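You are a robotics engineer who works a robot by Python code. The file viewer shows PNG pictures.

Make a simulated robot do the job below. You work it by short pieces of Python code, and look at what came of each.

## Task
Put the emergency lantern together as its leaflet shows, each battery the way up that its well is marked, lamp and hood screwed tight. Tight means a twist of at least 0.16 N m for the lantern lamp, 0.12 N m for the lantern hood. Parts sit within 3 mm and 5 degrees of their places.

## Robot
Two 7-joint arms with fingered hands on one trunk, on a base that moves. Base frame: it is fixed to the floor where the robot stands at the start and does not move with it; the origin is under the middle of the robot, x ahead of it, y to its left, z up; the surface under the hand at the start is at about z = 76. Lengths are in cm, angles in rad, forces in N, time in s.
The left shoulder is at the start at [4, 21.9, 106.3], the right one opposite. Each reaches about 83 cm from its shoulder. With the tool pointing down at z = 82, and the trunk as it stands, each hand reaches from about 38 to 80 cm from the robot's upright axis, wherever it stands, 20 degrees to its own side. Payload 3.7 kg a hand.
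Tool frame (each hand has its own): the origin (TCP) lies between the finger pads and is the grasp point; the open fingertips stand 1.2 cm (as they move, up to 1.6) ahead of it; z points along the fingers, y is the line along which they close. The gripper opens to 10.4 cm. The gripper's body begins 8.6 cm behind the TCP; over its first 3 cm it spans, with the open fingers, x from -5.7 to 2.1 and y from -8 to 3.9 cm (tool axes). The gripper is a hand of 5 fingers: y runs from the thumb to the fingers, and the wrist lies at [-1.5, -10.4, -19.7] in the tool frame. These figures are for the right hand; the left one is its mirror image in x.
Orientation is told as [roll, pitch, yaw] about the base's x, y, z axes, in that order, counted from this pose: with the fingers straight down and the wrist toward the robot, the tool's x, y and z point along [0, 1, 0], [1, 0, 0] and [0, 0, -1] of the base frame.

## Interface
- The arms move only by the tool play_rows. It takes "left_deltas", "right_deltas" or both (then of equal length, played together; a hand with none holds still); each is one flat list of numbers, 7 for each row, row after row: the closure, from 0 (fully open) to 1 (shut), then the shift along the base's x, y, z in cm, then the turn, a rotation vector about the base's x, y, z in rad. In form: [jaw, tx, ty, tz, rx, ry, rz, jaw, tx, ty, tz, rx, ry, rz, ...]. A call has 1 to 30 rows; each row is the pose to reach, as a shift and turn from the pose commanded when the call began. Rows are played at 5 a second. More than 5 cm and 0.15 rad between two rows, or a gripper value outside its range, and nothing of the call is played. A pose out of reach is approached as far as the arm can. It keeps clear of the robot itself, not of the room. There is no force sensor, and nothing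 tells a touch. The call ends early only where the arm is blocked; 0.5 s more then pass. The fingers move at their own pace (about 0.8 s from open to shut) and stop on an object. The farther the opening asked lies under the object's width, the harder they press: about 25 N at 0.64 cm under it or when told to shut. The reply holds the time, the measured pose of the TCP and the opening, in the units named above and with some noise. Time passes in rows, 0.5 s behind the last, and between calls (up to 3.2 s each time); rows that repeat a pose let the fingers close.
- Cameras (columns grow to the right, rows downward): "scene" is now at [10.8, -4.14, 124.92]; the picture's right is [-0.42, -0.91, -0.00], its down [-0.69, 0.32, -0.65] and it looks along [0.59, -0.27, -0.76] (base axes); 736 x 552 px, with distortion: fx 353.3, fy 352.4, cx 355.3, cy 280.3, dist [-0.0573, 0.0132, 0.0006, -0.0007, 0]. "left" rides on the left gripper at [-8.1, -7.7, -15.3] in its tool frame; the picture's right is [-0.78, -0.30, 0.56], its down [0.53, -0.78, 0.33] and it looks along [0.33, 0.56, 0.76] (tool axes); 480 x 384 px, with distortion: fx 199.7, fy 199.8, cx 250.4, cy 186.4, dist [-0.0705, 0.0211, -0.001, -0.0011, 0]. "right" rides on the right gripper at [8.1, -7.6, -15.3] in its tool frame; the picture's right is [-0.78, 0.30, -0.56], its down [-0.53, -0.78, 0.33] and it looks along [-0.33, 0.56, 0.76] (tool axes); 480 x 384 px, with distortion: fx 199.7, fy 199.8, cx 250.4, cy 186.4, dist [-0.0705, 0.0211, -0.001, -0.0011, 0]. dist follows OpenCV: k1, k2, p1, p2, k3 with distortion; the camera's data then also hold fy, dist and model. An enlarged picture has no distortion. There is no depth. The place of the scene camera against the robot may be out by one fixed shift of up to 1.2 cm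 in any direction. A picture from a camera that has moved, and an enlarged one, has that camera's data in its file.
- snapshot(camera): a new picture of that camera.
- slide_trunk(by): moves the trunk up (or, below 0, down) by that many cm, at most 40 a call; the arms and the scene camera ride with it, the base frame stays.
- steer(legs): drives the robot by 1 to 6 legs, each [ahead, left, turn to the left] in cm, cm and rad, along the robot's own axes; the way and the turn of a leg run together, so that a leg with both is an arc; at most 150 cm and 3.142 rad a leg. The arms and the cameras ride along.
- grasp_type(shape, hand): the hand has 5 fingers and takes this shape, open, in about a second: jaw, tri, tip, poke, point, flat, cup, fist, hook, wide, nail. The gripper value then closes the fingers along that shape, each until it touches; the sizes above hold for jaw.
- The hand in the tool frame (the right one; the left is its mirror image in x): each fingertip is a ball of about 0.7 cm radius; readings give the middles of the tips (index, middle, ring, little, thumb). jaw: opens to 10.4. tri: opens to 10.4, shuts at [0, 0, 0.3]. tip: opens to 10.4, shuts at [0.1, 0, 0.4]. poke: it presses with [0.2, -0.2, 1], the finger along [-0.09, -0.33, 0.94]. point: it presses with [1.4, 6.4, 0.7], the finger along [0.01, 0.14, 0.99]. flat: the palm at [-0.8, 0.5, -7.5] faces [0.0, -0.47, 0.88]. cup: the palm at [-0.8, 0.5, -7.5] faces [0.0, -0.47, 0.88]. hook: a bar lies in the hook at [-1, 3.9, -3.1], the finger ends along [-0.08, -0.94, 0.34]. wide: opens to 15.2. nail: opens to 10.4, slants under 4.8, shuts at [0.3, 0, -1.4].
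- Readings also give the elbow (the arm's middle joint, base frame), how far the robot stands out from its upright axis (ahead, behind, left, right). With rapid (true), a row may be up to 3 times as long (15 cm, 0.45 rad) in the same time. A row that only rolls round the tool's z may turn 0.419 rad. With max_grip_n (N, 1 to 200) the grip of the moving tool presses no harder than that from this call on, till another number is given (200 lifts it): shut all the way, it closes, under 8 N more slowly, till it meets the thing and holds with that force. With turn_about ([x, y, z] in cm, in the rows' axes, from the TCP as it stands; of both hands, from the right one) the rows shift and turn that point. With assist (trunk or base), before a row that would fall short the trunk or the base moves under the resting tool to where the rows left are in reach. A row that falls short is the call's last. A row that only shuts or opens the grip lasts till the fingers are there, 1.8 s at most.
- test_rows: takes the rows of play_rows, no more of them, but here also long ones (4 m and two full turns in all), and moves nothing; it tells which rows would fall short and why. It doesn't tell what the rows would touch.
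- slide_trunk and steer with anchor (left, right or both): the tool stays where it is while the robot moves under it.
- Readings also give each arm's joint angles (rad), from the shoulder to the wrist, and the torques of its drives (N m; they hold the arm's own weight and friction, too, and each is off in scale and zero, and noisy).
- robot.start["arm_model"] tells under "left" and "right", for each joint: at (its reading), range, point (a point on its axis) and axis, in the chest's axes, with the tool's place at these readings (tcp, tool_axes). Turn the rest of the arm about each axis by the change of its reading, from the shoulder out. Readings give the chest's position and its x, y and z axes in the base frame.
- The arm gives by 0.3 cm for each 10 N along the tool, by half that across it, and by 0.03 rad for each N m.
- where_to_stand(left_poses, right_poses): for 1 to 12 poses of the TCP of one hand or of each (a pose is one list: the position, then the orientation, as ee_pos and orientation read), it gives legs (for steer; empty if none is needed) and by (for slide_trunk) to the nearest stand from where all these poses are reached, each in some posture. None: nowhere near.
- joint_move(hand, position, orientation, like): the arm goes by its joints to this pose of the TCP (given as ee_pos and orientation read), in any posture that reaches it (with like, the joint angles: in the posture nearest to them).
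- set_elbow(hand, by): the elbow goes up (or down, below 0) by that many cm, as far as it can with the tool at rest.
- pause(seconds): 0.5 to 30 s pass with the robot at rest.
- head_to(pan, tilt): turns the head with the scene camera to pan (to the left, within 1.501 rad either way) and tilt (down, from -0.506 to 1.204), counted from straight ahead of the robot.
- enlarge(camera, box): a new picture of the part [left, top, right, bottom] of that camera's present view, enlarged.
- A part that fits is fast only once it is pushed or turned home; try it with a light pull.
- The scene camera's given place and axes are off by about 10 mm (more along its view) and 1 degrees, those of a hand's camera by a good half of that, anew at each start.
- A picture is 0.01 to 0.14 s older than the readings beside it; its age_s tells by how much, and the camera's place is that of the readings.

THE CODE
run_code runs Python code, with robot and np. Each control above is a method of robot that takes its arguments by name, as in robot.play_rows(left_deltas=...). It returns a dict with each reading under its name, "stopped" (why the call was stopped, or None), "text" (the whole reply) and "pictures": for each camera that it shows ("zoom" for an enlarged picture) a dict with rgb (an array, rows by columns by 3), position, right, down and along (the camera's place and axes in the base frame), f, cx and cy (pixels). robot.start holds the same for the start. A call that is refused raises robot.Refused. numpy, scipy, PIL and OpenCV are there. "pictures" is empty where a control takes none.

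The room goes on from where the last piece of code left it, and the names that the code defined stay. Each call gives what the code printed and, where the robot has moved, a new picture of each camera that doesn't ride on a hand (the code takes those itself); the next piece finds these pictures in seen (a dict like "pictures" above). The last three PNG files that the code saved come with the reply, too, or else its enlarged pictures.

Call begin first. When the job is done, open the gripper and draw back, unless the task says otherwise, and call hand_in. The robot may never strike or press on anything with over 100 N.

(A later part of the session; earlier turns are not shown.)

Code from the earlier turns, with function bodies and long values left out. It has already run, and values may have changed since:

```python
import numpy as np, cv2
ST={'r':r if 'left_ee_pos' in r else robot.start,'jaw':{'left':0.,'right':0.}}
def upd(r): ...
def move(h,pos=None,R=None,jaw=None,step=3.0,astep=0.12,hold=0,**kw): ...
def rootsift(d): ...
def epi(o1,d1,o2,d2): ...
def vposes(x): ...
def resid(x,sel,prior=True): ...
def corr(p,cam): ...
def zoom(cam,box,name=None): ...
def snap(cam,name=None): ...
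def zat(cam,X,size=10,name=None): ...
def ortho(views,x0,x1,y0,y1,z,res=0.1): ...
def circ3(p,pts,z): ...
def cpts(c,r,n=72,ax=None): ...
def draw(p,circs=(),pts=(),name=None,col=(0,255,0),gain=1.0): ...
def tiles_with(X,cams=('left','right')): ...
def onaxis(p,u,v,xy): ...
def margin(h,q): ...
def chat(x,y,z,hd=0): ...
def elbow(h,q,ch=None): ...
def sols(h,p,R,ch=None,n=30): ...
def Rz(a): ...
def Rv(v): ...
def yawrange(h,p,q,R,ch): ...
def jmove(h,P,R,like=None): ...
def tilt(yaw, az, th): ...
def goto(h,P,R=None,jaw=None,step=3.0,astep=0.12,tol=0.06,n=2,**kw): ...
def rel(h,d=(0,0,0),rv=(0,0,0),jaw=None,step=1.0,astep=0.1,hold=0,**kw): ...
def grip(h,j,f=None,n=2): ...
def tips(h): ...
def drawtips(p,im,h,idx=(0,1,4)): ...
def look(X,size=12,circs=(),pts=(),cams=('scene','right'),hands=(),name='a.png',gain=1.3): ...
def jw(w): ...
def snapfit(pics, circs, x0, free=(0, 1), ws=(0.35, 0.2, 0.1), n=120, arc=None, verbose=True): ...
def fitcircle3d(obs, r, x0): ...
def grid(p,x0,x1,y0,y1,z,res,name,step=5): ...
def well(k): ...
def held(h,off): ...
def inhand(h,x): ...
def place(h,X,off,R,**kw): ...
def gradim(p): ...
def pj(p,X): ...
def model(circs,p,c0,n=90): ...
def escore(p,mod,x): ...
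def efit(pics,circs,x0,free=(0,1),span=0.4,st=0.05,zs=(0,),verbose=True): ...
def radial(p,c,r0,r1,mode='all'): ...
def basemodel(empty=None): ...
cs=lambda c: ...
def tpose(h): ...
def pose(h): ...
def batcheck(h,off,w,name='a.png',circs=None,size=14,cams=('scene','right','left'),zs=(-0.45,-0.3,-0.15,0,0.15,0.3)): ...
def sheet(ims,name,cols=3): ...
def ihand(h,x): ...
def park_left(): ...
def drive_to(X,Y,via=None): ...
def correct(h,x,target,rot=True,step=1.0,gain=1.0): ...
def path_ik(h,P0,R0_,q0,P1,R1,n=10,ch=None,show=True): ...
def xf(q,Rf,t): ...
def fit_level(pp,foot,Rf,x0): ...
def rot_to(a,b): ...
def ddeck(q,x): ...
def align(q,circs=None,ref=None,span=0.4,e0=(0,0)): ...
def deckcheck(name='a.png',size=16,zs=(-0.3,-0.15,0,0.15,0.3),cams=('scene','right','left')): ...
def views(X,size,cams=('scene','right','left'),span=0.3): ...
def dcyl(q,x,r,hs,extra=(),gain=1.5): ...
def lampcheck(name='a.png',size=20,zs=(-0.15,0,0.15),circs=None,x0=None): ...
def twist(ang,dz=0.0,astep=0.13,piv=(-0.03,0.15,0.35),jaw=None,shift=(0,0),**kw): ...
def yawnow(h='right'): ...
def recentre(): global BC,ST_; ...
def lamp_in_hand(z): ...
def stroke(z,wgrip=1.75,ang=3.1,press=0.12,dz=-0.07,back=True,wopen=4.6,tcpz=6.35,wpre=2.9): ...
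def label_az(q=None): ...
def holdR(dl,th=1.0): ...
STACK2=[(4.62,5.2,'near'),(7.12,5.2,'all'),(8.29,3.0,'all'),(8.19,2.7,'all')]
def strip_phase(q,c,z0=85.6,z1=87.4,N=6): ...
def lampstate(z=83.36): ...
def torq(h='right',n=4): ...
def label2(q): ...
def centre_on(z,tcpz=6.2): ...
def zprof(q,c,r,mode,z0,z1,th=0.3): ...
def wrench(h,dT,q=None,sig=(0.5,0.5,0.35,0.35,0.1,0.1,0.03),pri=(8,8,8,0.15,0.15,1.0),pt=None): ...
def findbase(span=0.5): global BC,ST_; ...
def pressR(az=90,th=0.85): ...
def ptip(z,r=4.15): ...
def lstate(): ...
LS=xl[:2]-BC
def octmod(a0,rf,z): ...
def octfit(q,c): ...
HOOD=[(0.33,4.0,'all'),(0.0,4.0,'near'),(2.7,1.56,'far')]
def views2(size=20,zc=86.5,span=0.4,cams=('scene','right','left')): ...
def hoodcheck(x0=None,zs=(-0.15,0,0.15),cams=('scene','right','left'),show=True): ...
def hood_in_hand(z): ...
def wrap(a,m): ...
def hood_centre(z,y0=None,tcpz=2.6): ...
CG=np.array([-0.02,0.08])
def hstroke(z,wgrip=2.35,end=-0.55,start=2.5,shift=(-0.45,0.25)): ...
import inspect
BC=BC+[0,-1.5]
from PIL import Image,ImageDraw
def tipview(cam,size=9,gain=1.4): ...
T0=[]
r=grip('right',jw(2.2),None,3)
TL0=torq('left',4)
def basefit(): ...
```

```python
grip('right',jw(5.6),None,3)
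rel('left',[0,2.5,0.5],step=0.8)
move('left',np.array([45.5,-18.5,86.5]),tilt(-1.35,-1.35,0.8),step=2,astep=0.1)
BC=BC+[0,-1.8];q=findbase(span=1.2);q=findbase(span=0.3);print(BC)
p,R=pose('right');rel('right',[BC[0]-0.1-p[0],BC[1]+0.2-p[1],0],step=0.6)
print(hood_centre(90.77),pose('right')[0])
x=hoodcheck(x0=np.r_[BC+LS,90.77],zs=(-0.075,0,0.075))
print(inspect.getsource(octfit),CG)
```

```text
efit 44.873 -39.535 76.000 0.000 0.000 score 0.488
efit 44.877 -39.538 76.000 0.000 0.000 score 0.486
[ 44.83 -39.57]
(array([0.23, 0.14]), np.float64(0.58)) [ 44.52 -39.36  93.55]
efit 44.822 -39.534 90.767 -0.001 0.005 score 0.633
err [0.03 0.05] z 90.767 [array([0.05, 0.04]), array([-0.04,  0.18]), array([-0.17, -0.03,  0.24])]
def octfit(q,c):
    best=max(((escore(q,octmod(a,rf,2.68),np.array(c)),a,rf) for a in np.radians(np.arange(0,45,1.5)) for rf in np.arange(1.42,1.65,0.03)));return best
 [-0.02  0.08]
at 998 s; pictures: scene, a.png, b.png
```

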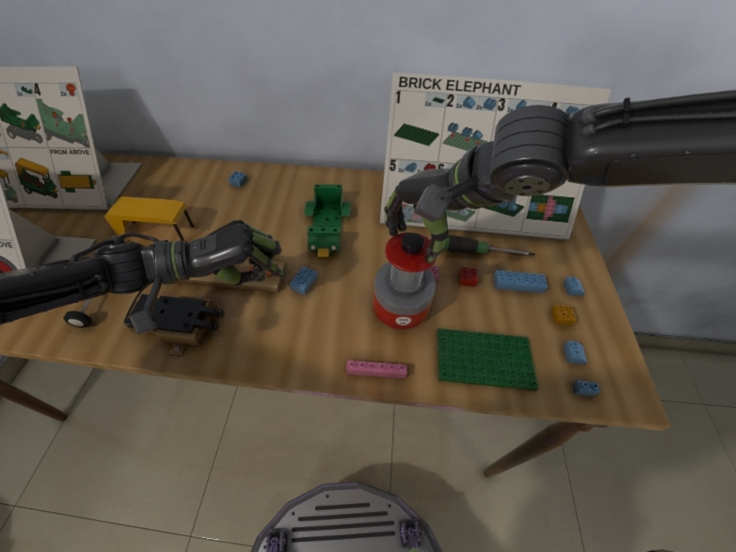

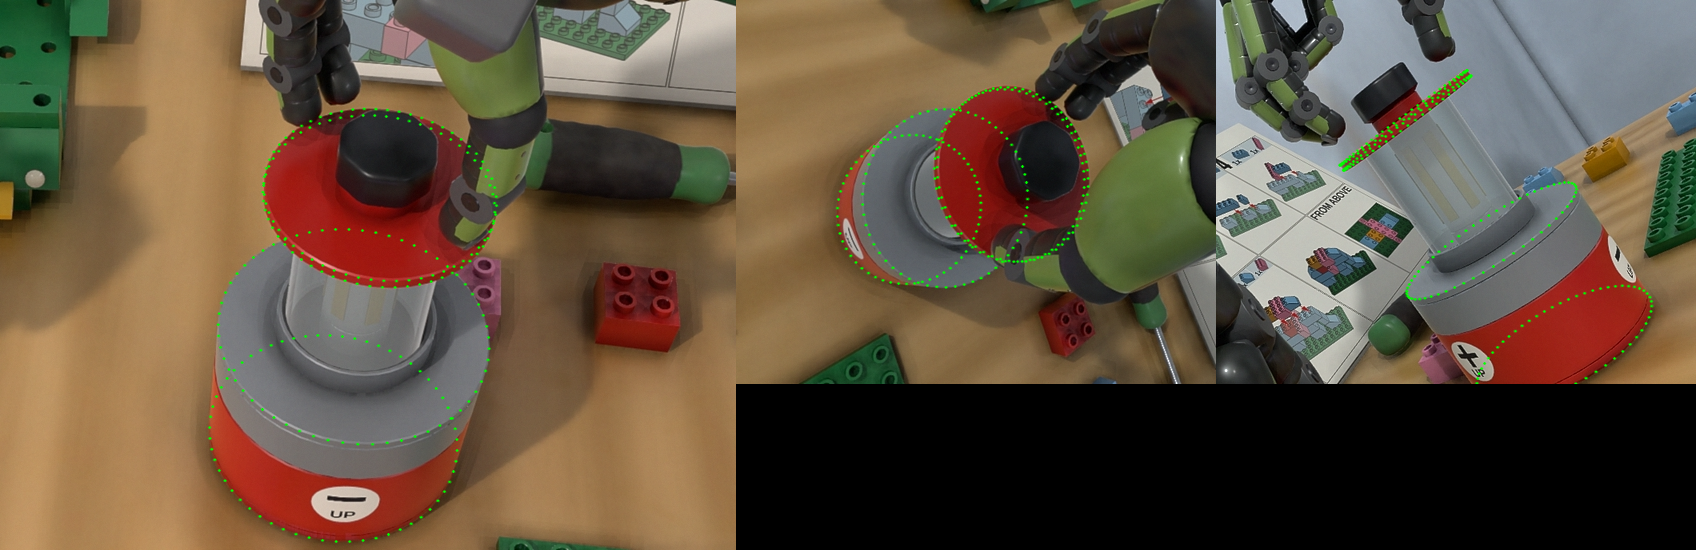

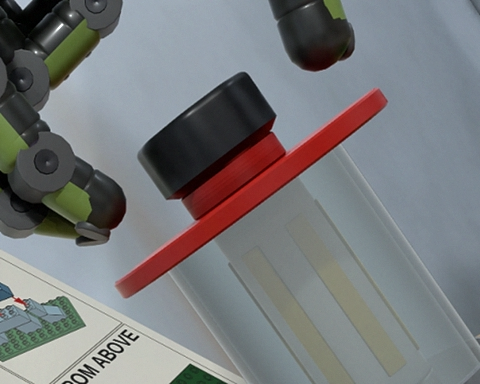

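```python
print(hood_centre(90.77,tcpz=2.4),pose('right')[0])
grip('right',jw(3.6),None,2);r=grip('right',jw(2.1),None,4);print(r['right_gripper_width'],tips('right').round(1))
print(hood_in_hand(90.77)[0], basefit())
rel('right',[0,0,0.6],step=0.15);print(ST['r']['right_gripper_width'],pose('right')[0])
x=hoodcheck(x0=np.r_[BC+LS,91.2],zs=(-0.45,-0.3,-0.15,0,0.15))
```

```text
(array([-0.14,  0.3 ]), np.float64(0.6)) [ 44.71 -39.36  93.18]
2.58 [[ 46.  -37.7  92.7]
 [ 47.  -39.1  92.8]
 [ 45.8 -41.9  99.6]
 [ 46.5 -42.9 100.2]
 [ 43.  -40.9  92.9]]
[ 0.    0.17 -0.  ] [0.16 0.02]
2.31 [ 44.89 -39.48  93.45]
efit 44.920 -39.525 90.801 0.001 0.004 score 0.588
err [0.13 0.05] z 90.801 [array([0.33, 0.09]), array([0.24, 0.2 ]), array([-0.04,  0.06,  0.51])]
at 1003 s; pictures: scene, a.png, b.png
```

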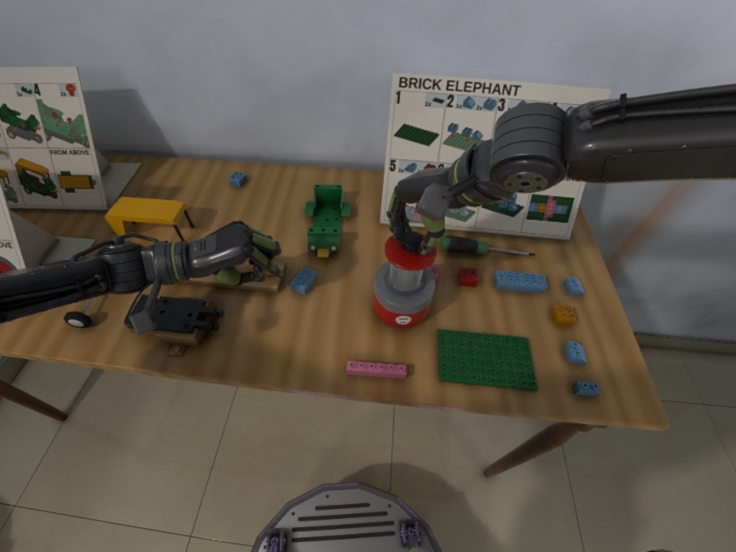

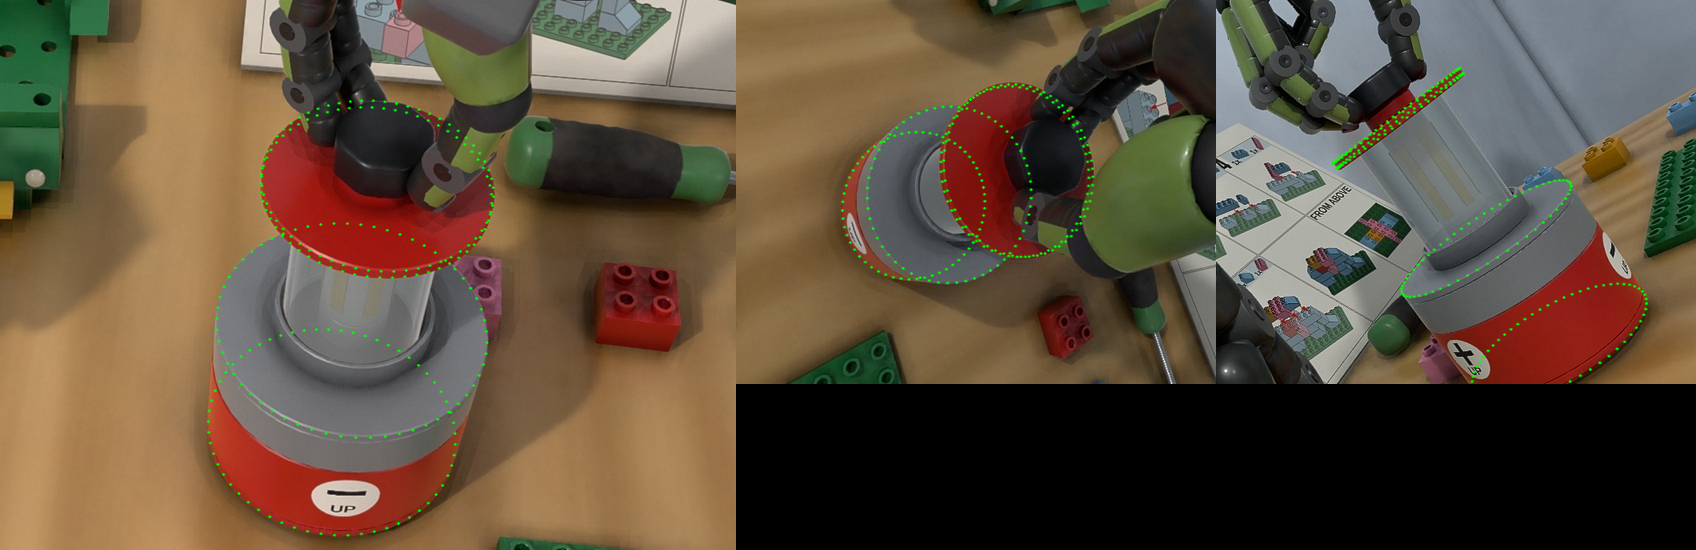

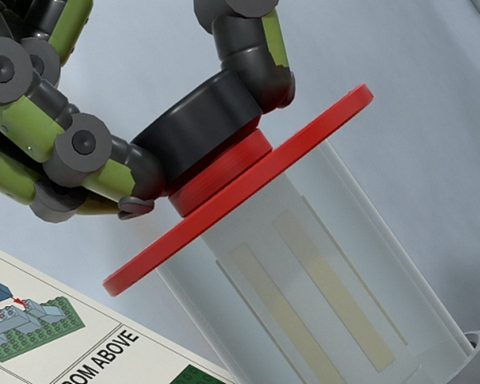

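```python
rel('right',[0,0,0.5],step=0.15);print(ST['r']['right_gripper_width'],pose('right')[0])
q=zat('left',[*BC,90],14);q2=zat('scene',[*BC,88],18);x=efit([q,q2],HOOD,[*(BC+LS),91.1],free=(0,1,2,3,4),span=0.3,st=0.1,zs=(-0.3,-0.15,0,0.15,0.3))
sheet([dcyl(q,x,4.0,[0,0.33]),dcyl(q2,x,4.0,[0,0.33],[[*BC,83.12,5.2],[*BC,76,5.2]])],'a.png')
print(tips('right').round(1))
```

```text
2.43 [ 44.9  -39.38  94.2 ]
efit 45.184 -39.400 91.557 0.002 0.003 score 0.517
[[ 46.  -37.5  93.7]
 [ 47.  -39.   93.9]
 [ 45.9 -41.7 100.8]
 [ 46.6 -42.8 101.2]
 [ 43.3 -40.6  93.8]]
at 1005 s; pictures: scene, a.png
```

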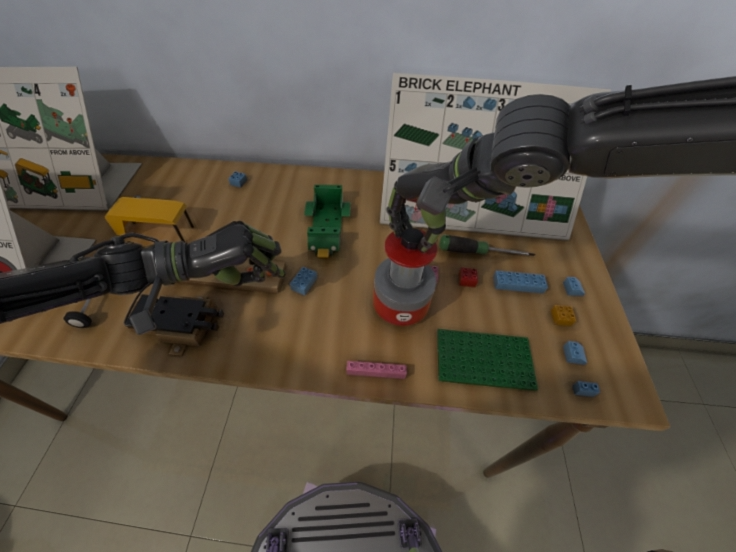

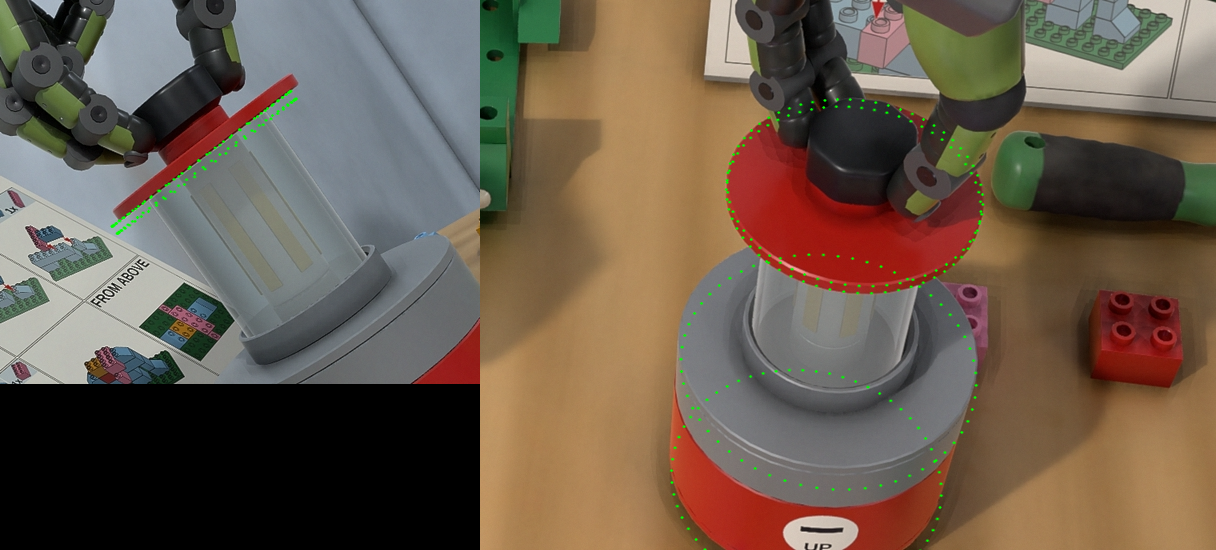

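```python
rel('right',[-1.7,4.6,0],step=0.4)
rel('right',[0,0,-1.1],step=0.15);print(ST['r']['right_gripper_width'],pose('right')[0])
grip('right',jw(3.4),None,2);grip('right',jw(5.0),None,2)
BC=BC+[-1.5,4.7];q=findbase(span=1.2);q=findbase(span=0.3);print(BC)
x=hoodcheck(x0=np.r_[BC+LS,90.77],zs=(-0.075,0,0.075))
draw(zat('scene',[48,-40,77],30),name='c.png',gain=1.3)
```

```text
2.42 [ 43.08 -34.8   93.12]
efit 43.325 -34.842 76.000 0.000 0.000 score 0.470
efit 43.336 -34.847 76.000 0.000 0.000 score 0.468
[ 43.29 -34.88]
efit 43.256 -34.845 90.756 0.001 0.002 score 0.603
err [0.   0.04] z 90.756 [array([0.04, 0.04]), array([-0.03,  0.14]), array([-0.17, -0.02,  0.26])]
at 1012 s; pictures: scene, a.png, b.png, c.png
```

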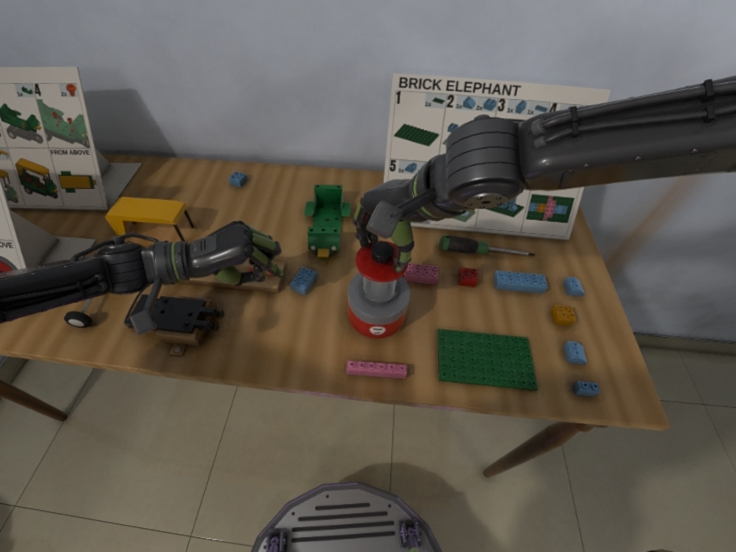

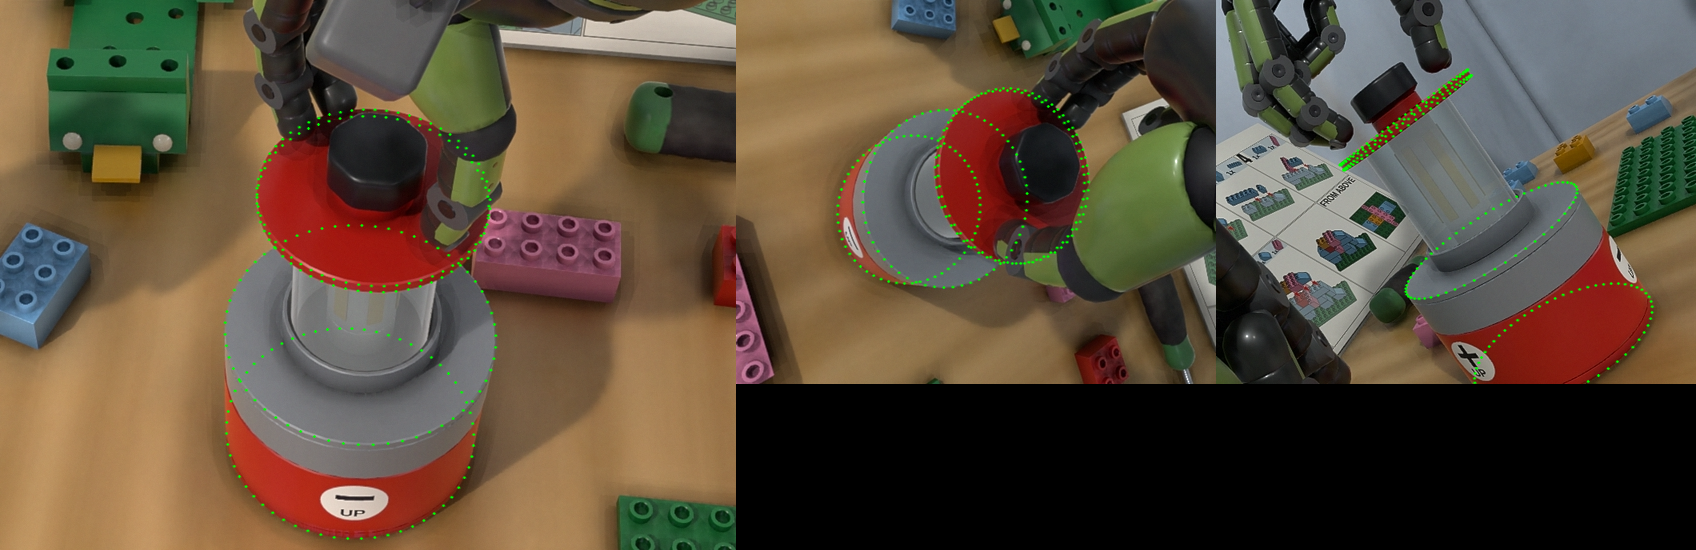

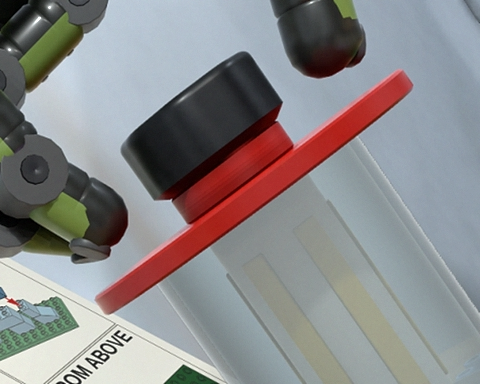

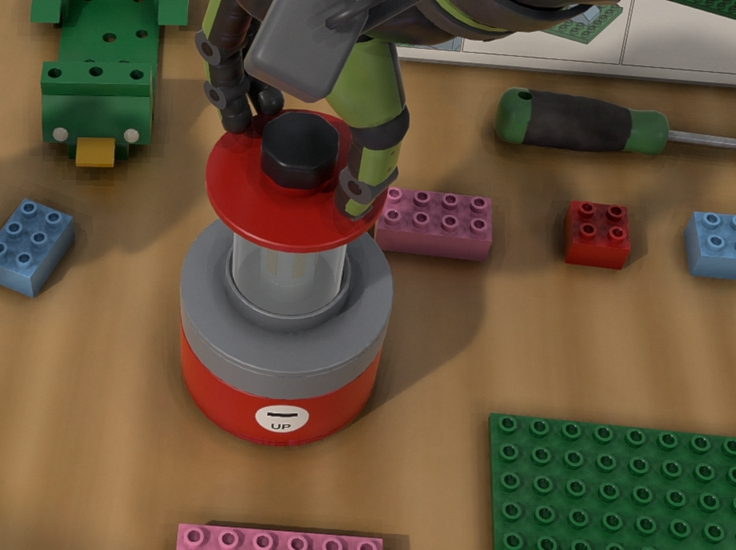

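```python
rel('right',[0,0,0.4]);twist(np.pi/4,piv=(0,0,0))
print(hood_centre(90.77,tcpz=2.75),pose('right')[0])
twist(0.1,piv=(0,0,0));twist(-0.1,piv=(0,0,0),astep=0.05)
T0=[torq('right',6)];Y0=[yawnow()]
for k in range(6):
    twist(-0.2,piv=(0,0,0),astep=0.05);T0.append(torq('right',6));Y0.append(yawnow())
twist(1.3,piv=(0,0,0),astep=0.13);twist(-0.1,piv=(0,0,0),astep=0.05)
print(hood_centre(90.77,tcpz=2.75),pose('right')[0],np.round(Y0,2))
SG=(0.3,0.3,0.2,0.2,0.06,0.06,0.02)
grip('right',jw(3.6),None,2);r=grip('right',jw(2.0),None,4);print(r['right_gripper_width'],tips('right').round(1))
print(wrench('right',torq('right',4)-T0[0],sig=SG)[0].round(2),label_az())
for i in range(3):
    rel('right',[0,0,-0.25]);w=wrench('right',torq('right',3)-T0[0],sig=SG)[0];print(pose('right')[0].round(2),ST['r']['right_gripper_width'],w.round(2))
    if w[2]<-14: break
draw(zat('left',[*BC,91.3],9),name='b.png',gain=1.7);draw(zat('scene',[*BC,85],20),name='a.png',gain=1.4)
print(np.round(T0,2))
```

```text
(array([-0.02,  0.22]), np.float64(1.39)) [ 43.3  -34.74  93.5 ]
(array([-0.1 , -0.01]), np.float64(1.36)) [ 43.24 -34.78  93.56] [1.39 1.19 0.98 0.78 0.58 0.38 0.18]
2.35 [[ 42.8 -32.7  93.2]
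 [ 44.5 -33.2  93.1]
 [ 45.5 -36.  100.1]
 [ 46.6 -36.2 100.5]
 [ 42.8 -36.8  93.3]]
[ 0.67  1.02 -0.77 -0.05  0.01 -0.02] [160.  188.8 247.2]
[ 43.31 -34.72  93.56] 2.48 [ 0.56  1.67 -5.2  -0.01  0.02 -0.02]
[ 43.23 -34.75  93.48] 2.45 [ 1.99  1.45 -9.76 -0.03  0.07 -0.  ]
[ 43.25 -34.7   93.46] 2.45 [  2.48   3.64 -13.85  -0.05   0.04  -0.02]
[[14.66 -0.93  8.6  -0.77  0.5   0.8   0.05]
 [14.2  -1.28  8.39 -0.99  0.32  0.9   0.06]
 [14.   -1.48  8.05 -1.21  0.11  0.89  0.05]
 [13.77 -1.57  7.97 -1.29 -0.08  0.77  0.05]
 [13.66 -1.28  7.83 -1.24 -0.25  0.54  0.07]
 [13.74 -1.    7.72 -1.14 -0.39  0.34  0.05]
 [13.79 -0.78  7.51 -1.26 -0.49  0.16  0.04]]
at 1059 s; pictures: scene, b.png, a.png
```

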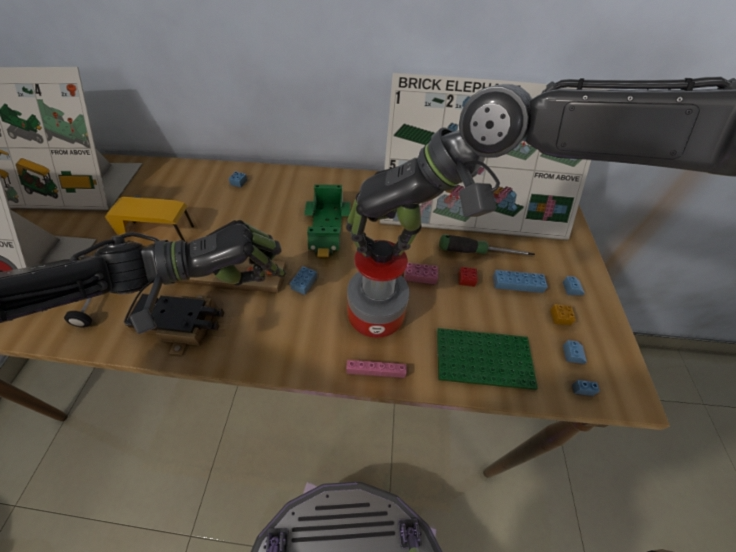

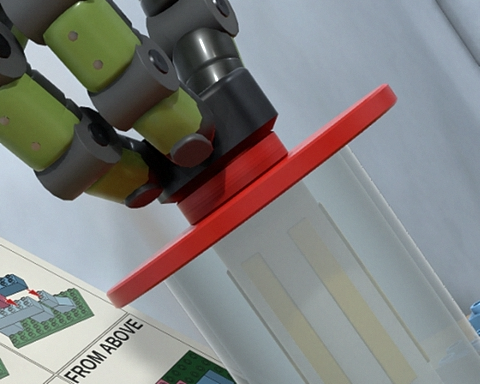

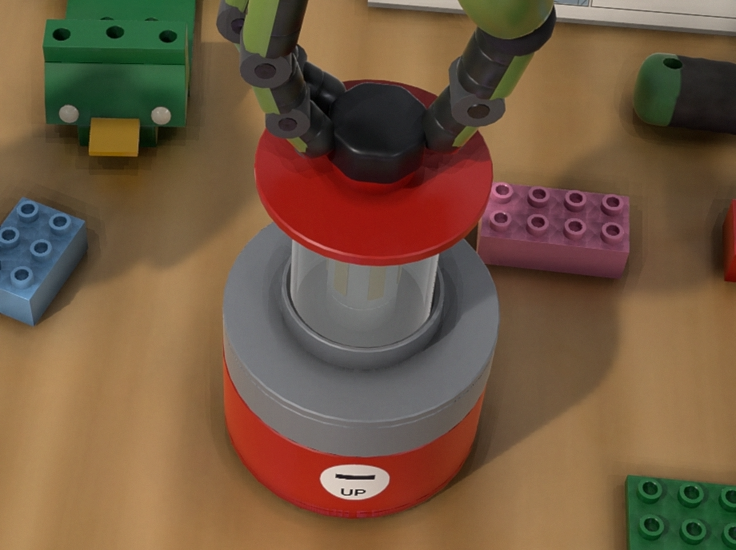

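```python
print('label',label_az(),basefit().round(2))
for k in range(1,4):
    twist(-0.2,piv=(0,0,0),astep=0.05);dT=torq('right',6)-T0[k];w,s,res=wrench('right',dT,sig=SG)
    print(k,round(yawnow(),2),ST['r']['right_gripper_width'],w.round(2),s[5].round(3),dT.round(2),label_az(),basefit().round(2))
    if w[5]<-0.24: break
draw(zat('left',[*BC,91.3],9),name='b.png',gain=1.7);draw(zat('scene',[*BC,85],20),name='a.png',gain=1.4)
```

```text
label [159.5 188.  243.5] [0.02 0.06]
1 1.17 2.47 [  1.62   1.42 -13.43   0.07   0.04  -0.22] 0.081 [-5.16 -0.69 -4.77  0.21 -0.25 -0.9   0.08] [157.8 186.5 240.5] [0.01 0.1 ]
2 0.96 2.51 [  1.33   0.88 -12.26   0.01  -0.    -0.29] 0.081 [-4.71 -0.65 -4.38  0.37  0.04 -1.09  0.12] [157.3 185.8 240. ] [0.04 0.11]
at 1068 s; pictures: scene, b.png, a.png
```

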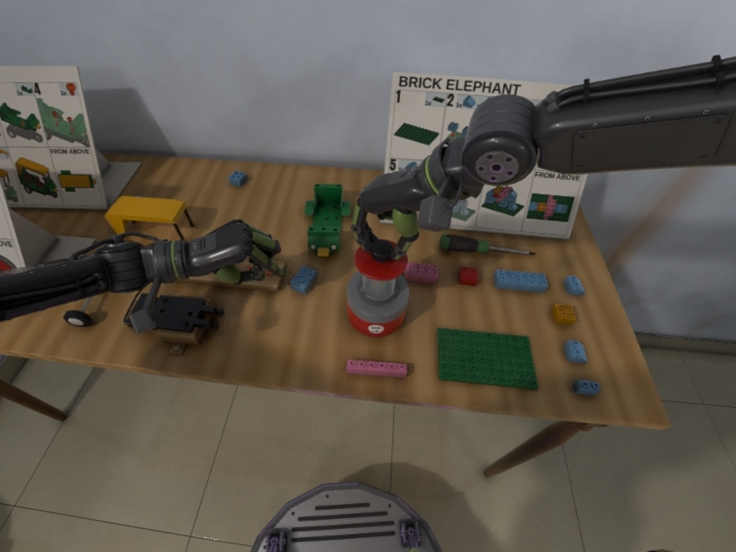

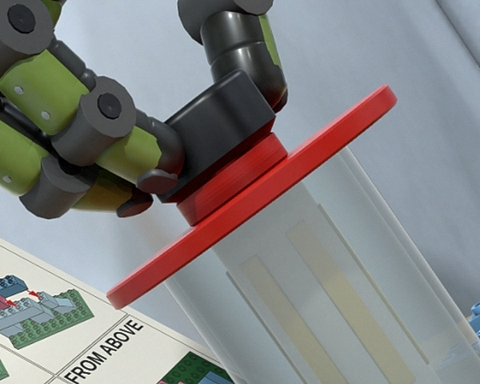

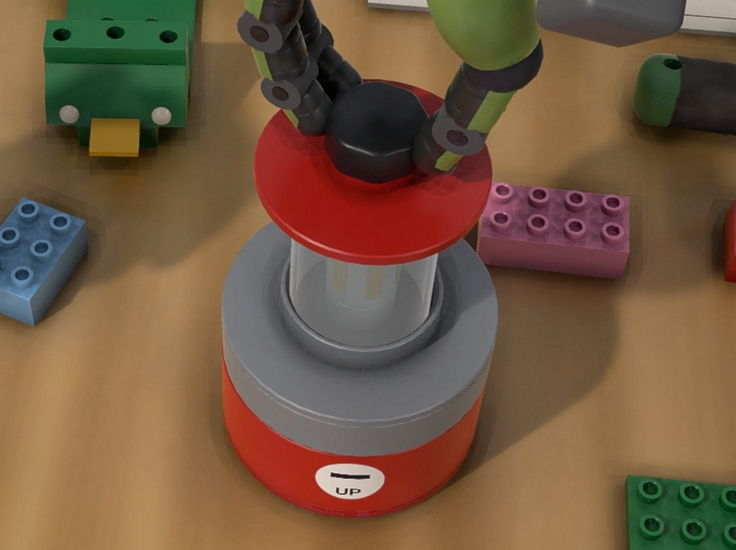

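```python
def octa():
    q=zat('scene',[*(BC+LS),92.5],7);x=efit([q],HOOD,[*(BC+LS),90.76],span=0.3,st=0.05,verbose=False)
    return round(np.degrees(octfit(q,x[:3])[1]),1)
print('oct',octa())
for k in range(3,6):
    rel('right',[0,0,0.25]);twist(-0.2,piv=(0,0,0),astep=0.05);dT=torq('right',6)-T0[k];w,s,res=wrench('right',dT,sig=SG)
    print(k,round(yawnow(),2),ST['r']['right_gripper_width'],w.round(2),dT.round(2),label_az(),basefit().round(2),'oct',octa())
    if w[5]<-0.32: break
draw(zat('left',[*BC,91.3],9),name='b.png',gain=1.7);draw(zat('scene',[*BC,85],20),name='a.png',gain=1.4)
```

```text
oct 21.0
3 0.76 2.48 [ 0.15 -0.07 -7.81 -0.01  0.04 -0.21] [-3.   -0.49 -3.12  0.43  0.34 -0.77  0.1 ] [149.5 178.  237.8] [0.05 0.14] oct 21.0
4 0.56 2.37 [ 0.4  -0.49 -3.4  -0.04 -0.   -0.12] [-1.34 -0.   -1.38 -0.04  0.15 -0.42  0.02] [136.5 165.8 239.8] [0.02 0.11] oct 43.5
5 0.36 2.32 [-0.08 -0.02  3.18 -0.02  0.02 -0.07] [ 1.29  0.19  1.08 -0.35 -0.17  0.05  0.08] [127.7 157.3 241. ] [0.1  0.07] oct 34.5
at 1083 s; pictures: scene, b.png, a.png
```

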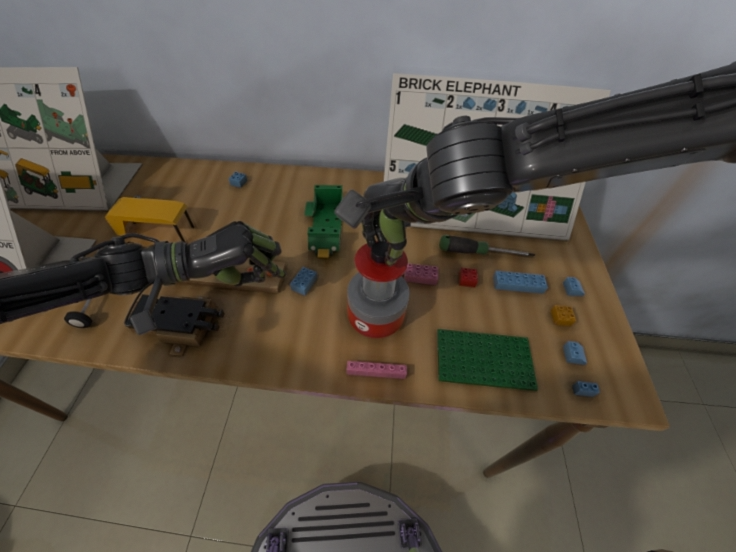

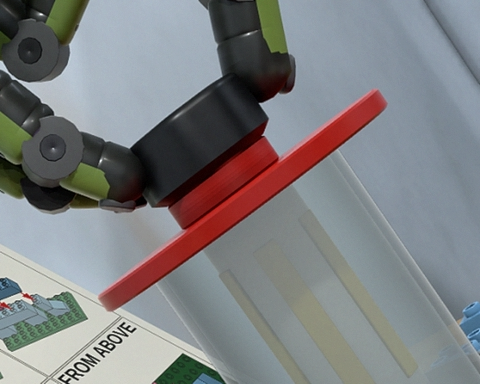

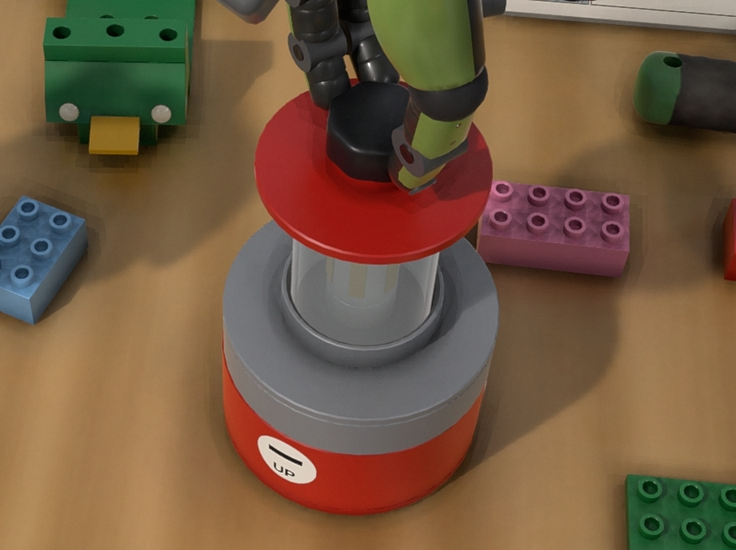

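```python
rel('right',[0,0,-0.15])
grip('right',jw(3.2),None,2);grip('right',jw(5.5),None,3)
rel('right',[0,0,5],step=0.8);rel('right',[0,0,5],step=1.5)
q=findbase(span=0.4);print(BC,label_az())
x=hoodcheck(x0=np.r_[BC+LS,90.77],zs=(-0.075,0,0.075),cams=('scene','left'))
draw(zat('left',[*BC,85],20),name='c.png',gain=1.5)
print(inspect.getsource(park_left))
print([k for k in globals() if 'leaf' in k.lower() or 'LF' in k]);import os;print(sorted(os.listdir('.')))
```

```text
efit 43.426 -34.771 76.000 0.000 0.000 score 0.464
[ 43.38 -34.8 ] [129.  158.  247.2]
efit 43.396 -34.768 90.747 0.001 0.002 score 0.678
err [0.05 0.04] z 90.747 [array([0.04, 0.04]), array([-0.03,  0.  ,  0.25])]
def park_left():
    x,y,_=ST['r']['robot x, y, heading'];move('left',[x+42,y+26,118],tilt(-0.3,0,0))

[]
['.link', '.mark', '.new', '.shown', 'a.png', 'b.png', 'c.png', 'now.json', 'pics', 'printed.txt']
at 1091 s; pictures: scene, a.png, b.png, c.png
```

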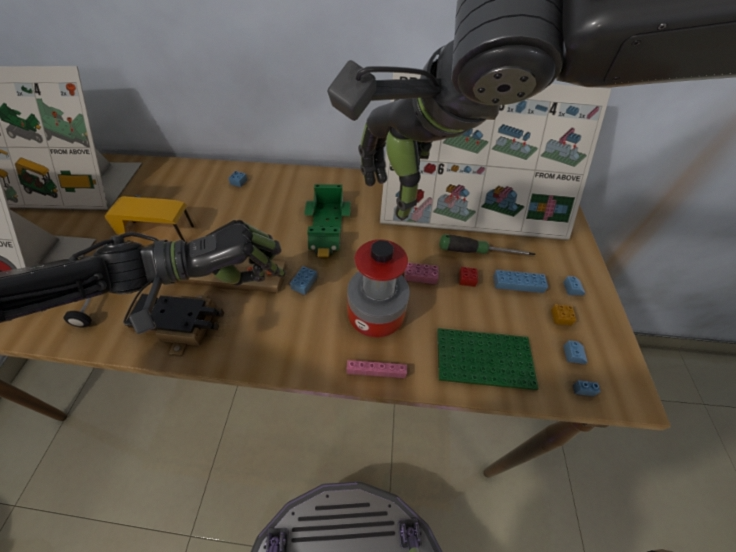

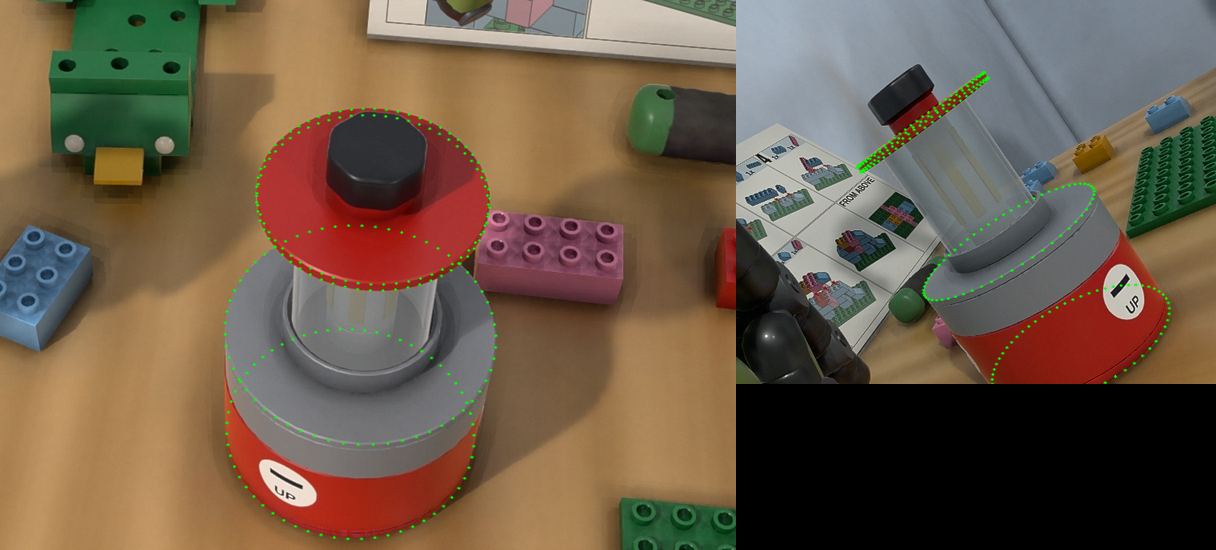

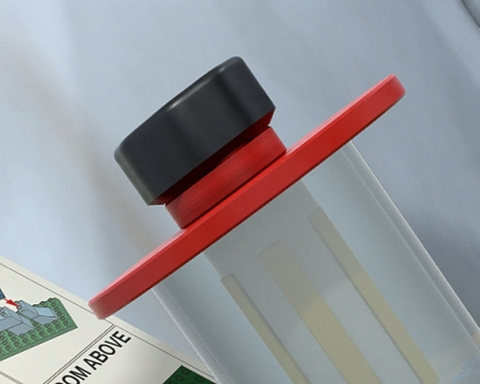

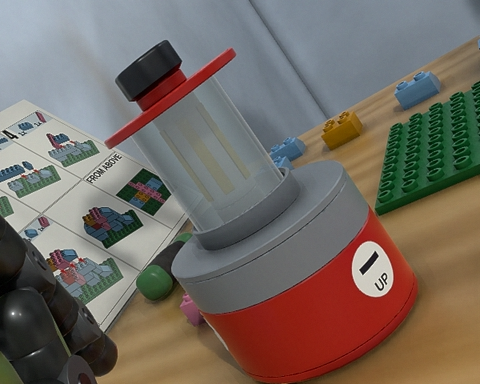

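```python
rel('left',[0,3,14],step=2.5)
x,y,_=ST['r']['robot x, y, heading']
move('left',np.array([x+42,y+30,114]),tilt(-0.6,-1.0,0.3),step=3,astep=0.1)
rel('right',[-2,-14,8],step=2.5)
upd(robot.grasp_type(shape='jaw',hand='left'));upd(robot.grasp_type(shape='jaw',hand='right'))
ST['jaw']['right']=0;ST['jaw']['left']=0;grip('right',0,None,2)
print(pose('left')[0],pose('right')[0],ST['r']['left_gripper_width'],ST['r']['right_gripper_width'])
Image.fromarray(np.asarray(robot.start['pictures']['scene']['rgb'])).save('a.png')
r=robot.head_to(pan=0.6,tilt=0.7);Image.fromarray(np.asarray(r['pictures']['scene']['rgb'])).save('b.png')
r=robot.head_to(pan=0.0,tilt=0.75)
print(len(os.listdir('pics')),sorted(os.listdir('pics'))[:10])
```

```text
[ 39.16   2.57 113.61] [ 41.16 -48.73 111.41] 9.84 9.72
Traceback (most recent call last):
  File "code140", line 9, in <module>
    r=robot.head_to(pan=0.6,tilt=0.7);Image.fromarray(np.asarray(r['pictures']['scene']['rgb'])).save('b.png')
                                                                 ~~~~~~~~~~~~~^^^^^^^^^
KeyError: 'scene'
at 1102 s; pictures: scene, a.png
```

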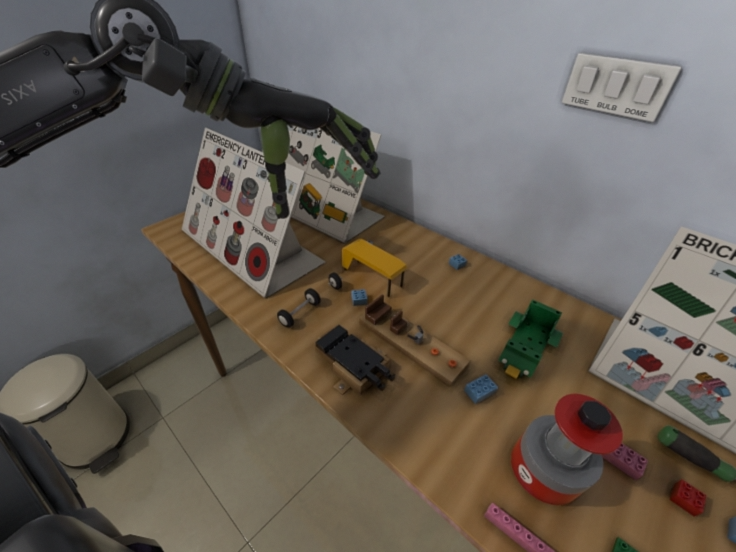

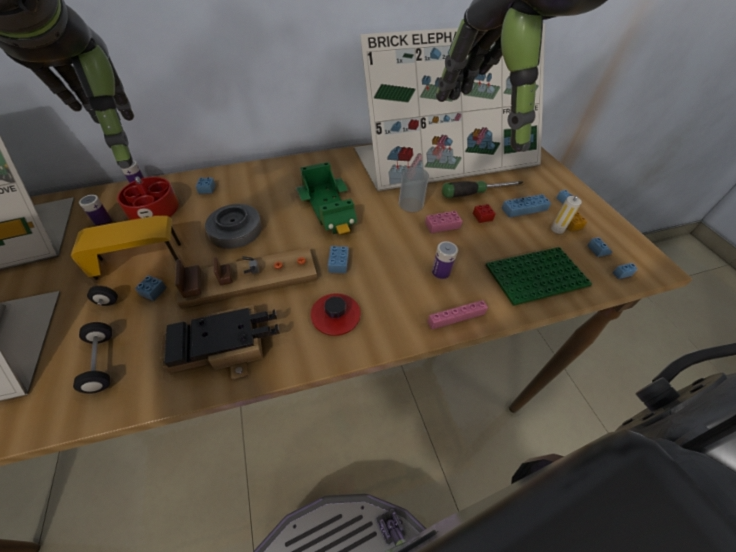

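```python
upd(robot.head_to(pan=0.3,tilt=0.75))
now=robot.snapshot(camera='scene')['pictures']['scene'];st=robot.start['pictures']['scene']
def rect(p,z=77):
    xs=np.arange(92,24,-0.14);ys=np.arange(40,-85,-0.14);Y,X=np.meshgrid(ys,xs);P=np.stack([X,Y,np.full_like(X,z)],-1).reshape(-1,3)-np.array(p['position'])
    Rm=np.array([p['right'],p['down'],p['along']]);C=P@Rm.T
    K=np.array([[353.3,0,355.3],[0,352.4,280.3],[0,0,1]]);uv=cv2.projectPoints(C,np.zeros(3),np.zeros(3),K,np.array([-0.0573,0.0132,0.0006,-0.0007,0]))[0].reshape(len(xs),len(ys),2).astype(np.float32)
    im=cv2.remap(np.ascontiguousarray(np.asarray(p['rgb'])),uv[...,0],uv[...,1],cv2.INTER_LINEAR);im=np.clip(im*1.4,0,255).astype(np.uint8)
    im[::71,:,:]=200;im[:,::71,:]=200;return im
sheet([rect(st),rect(now)],'a.png',cols=1)
rel('left',[-4,14,4],step=3);upd(robot.head_to(pan=0.9,tilt=0.6))
s=robot.snapshot(camera='scene')['pictures']['scene'];Image.fromarray(np.asarray(s['rgb'])).save('b.png')
```

```text
at 1111 s; pictures: scene, a.png, b.png
```

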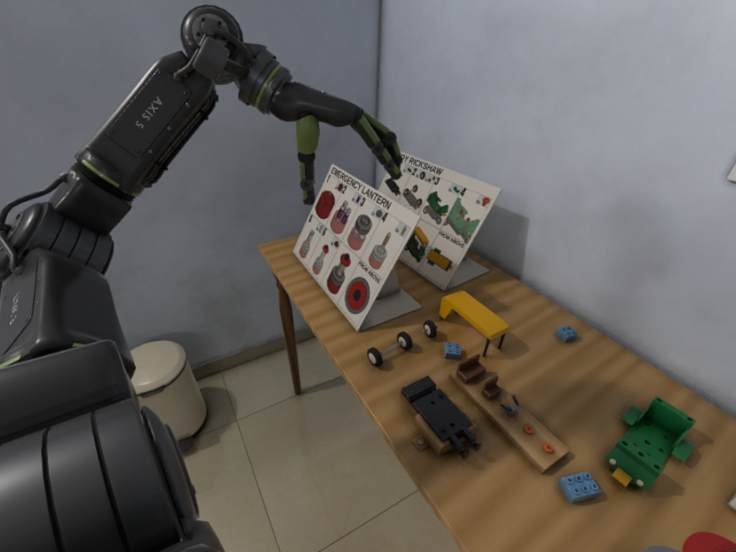

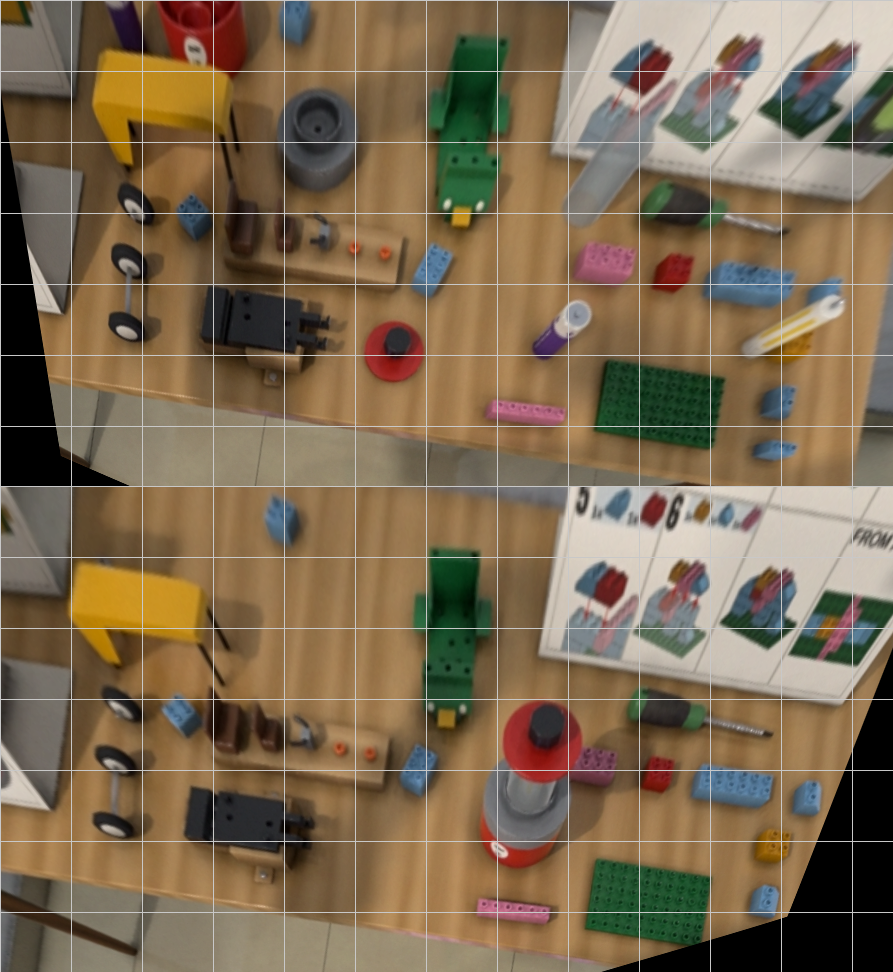

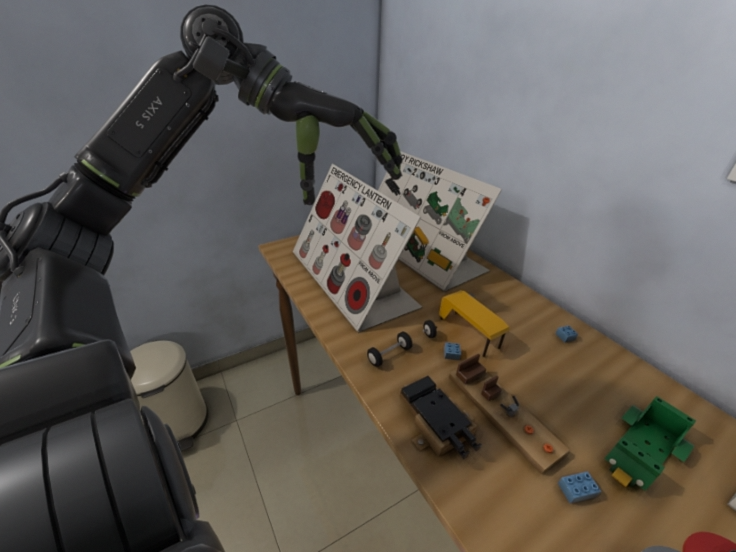

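```python
z=robot.enlarge(camera='scene',box=[270,155,470,335])['pictures']['zoom'];Image.fromarray(np.asarray(z['rgb'])).save('a.png')
upd(robot.head_to(pan=-0.05,tilt=0.85));upd(robot.pause(seconds=2))
draw(zat('scene',[*BC,84],22),name='b.png',gain=1.3)
print(pose('left')[0],pose('right')[0])
```

```text
[ 35.17  16.63 117.77] [ 41.14 -48.69 111.44]
at 1117 s; pictures: scene, a.png, b.png
```

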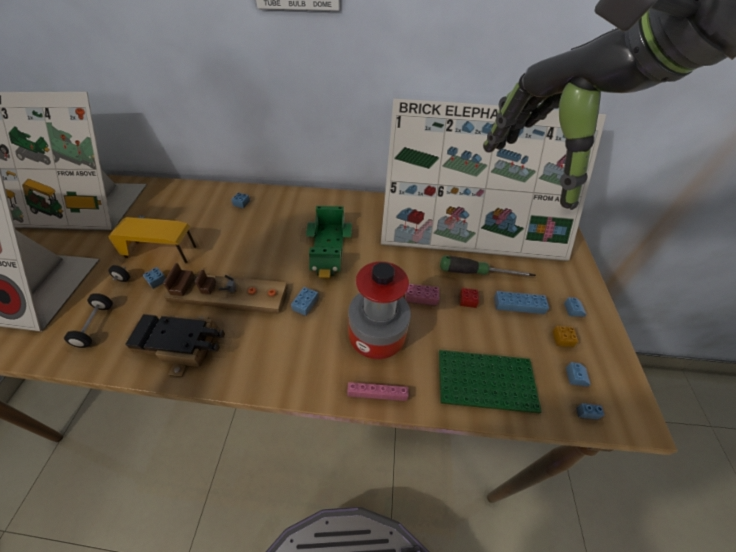

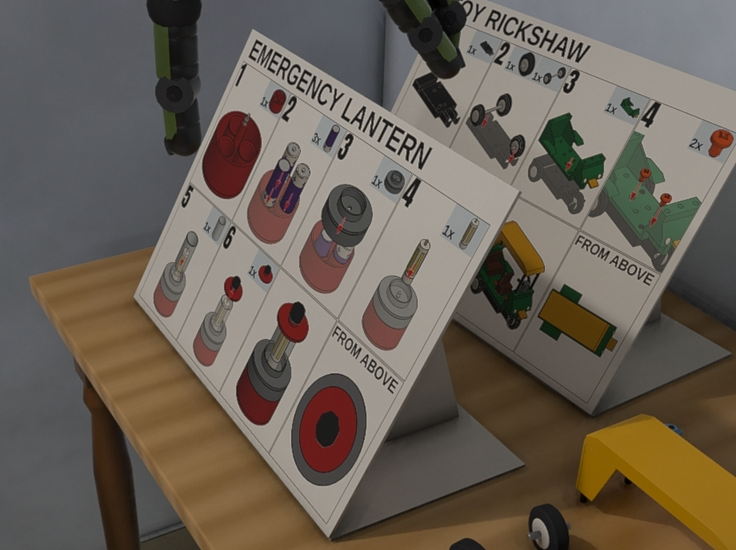

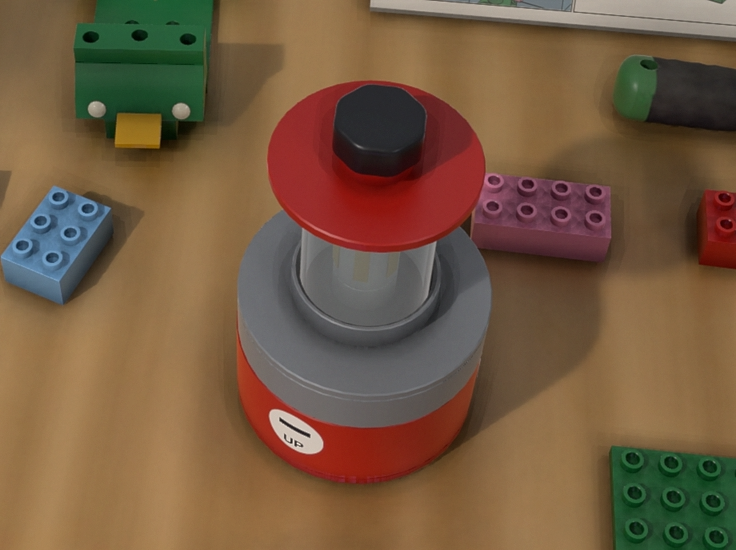

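Request:
hand_in()

```text
Handed in.
```

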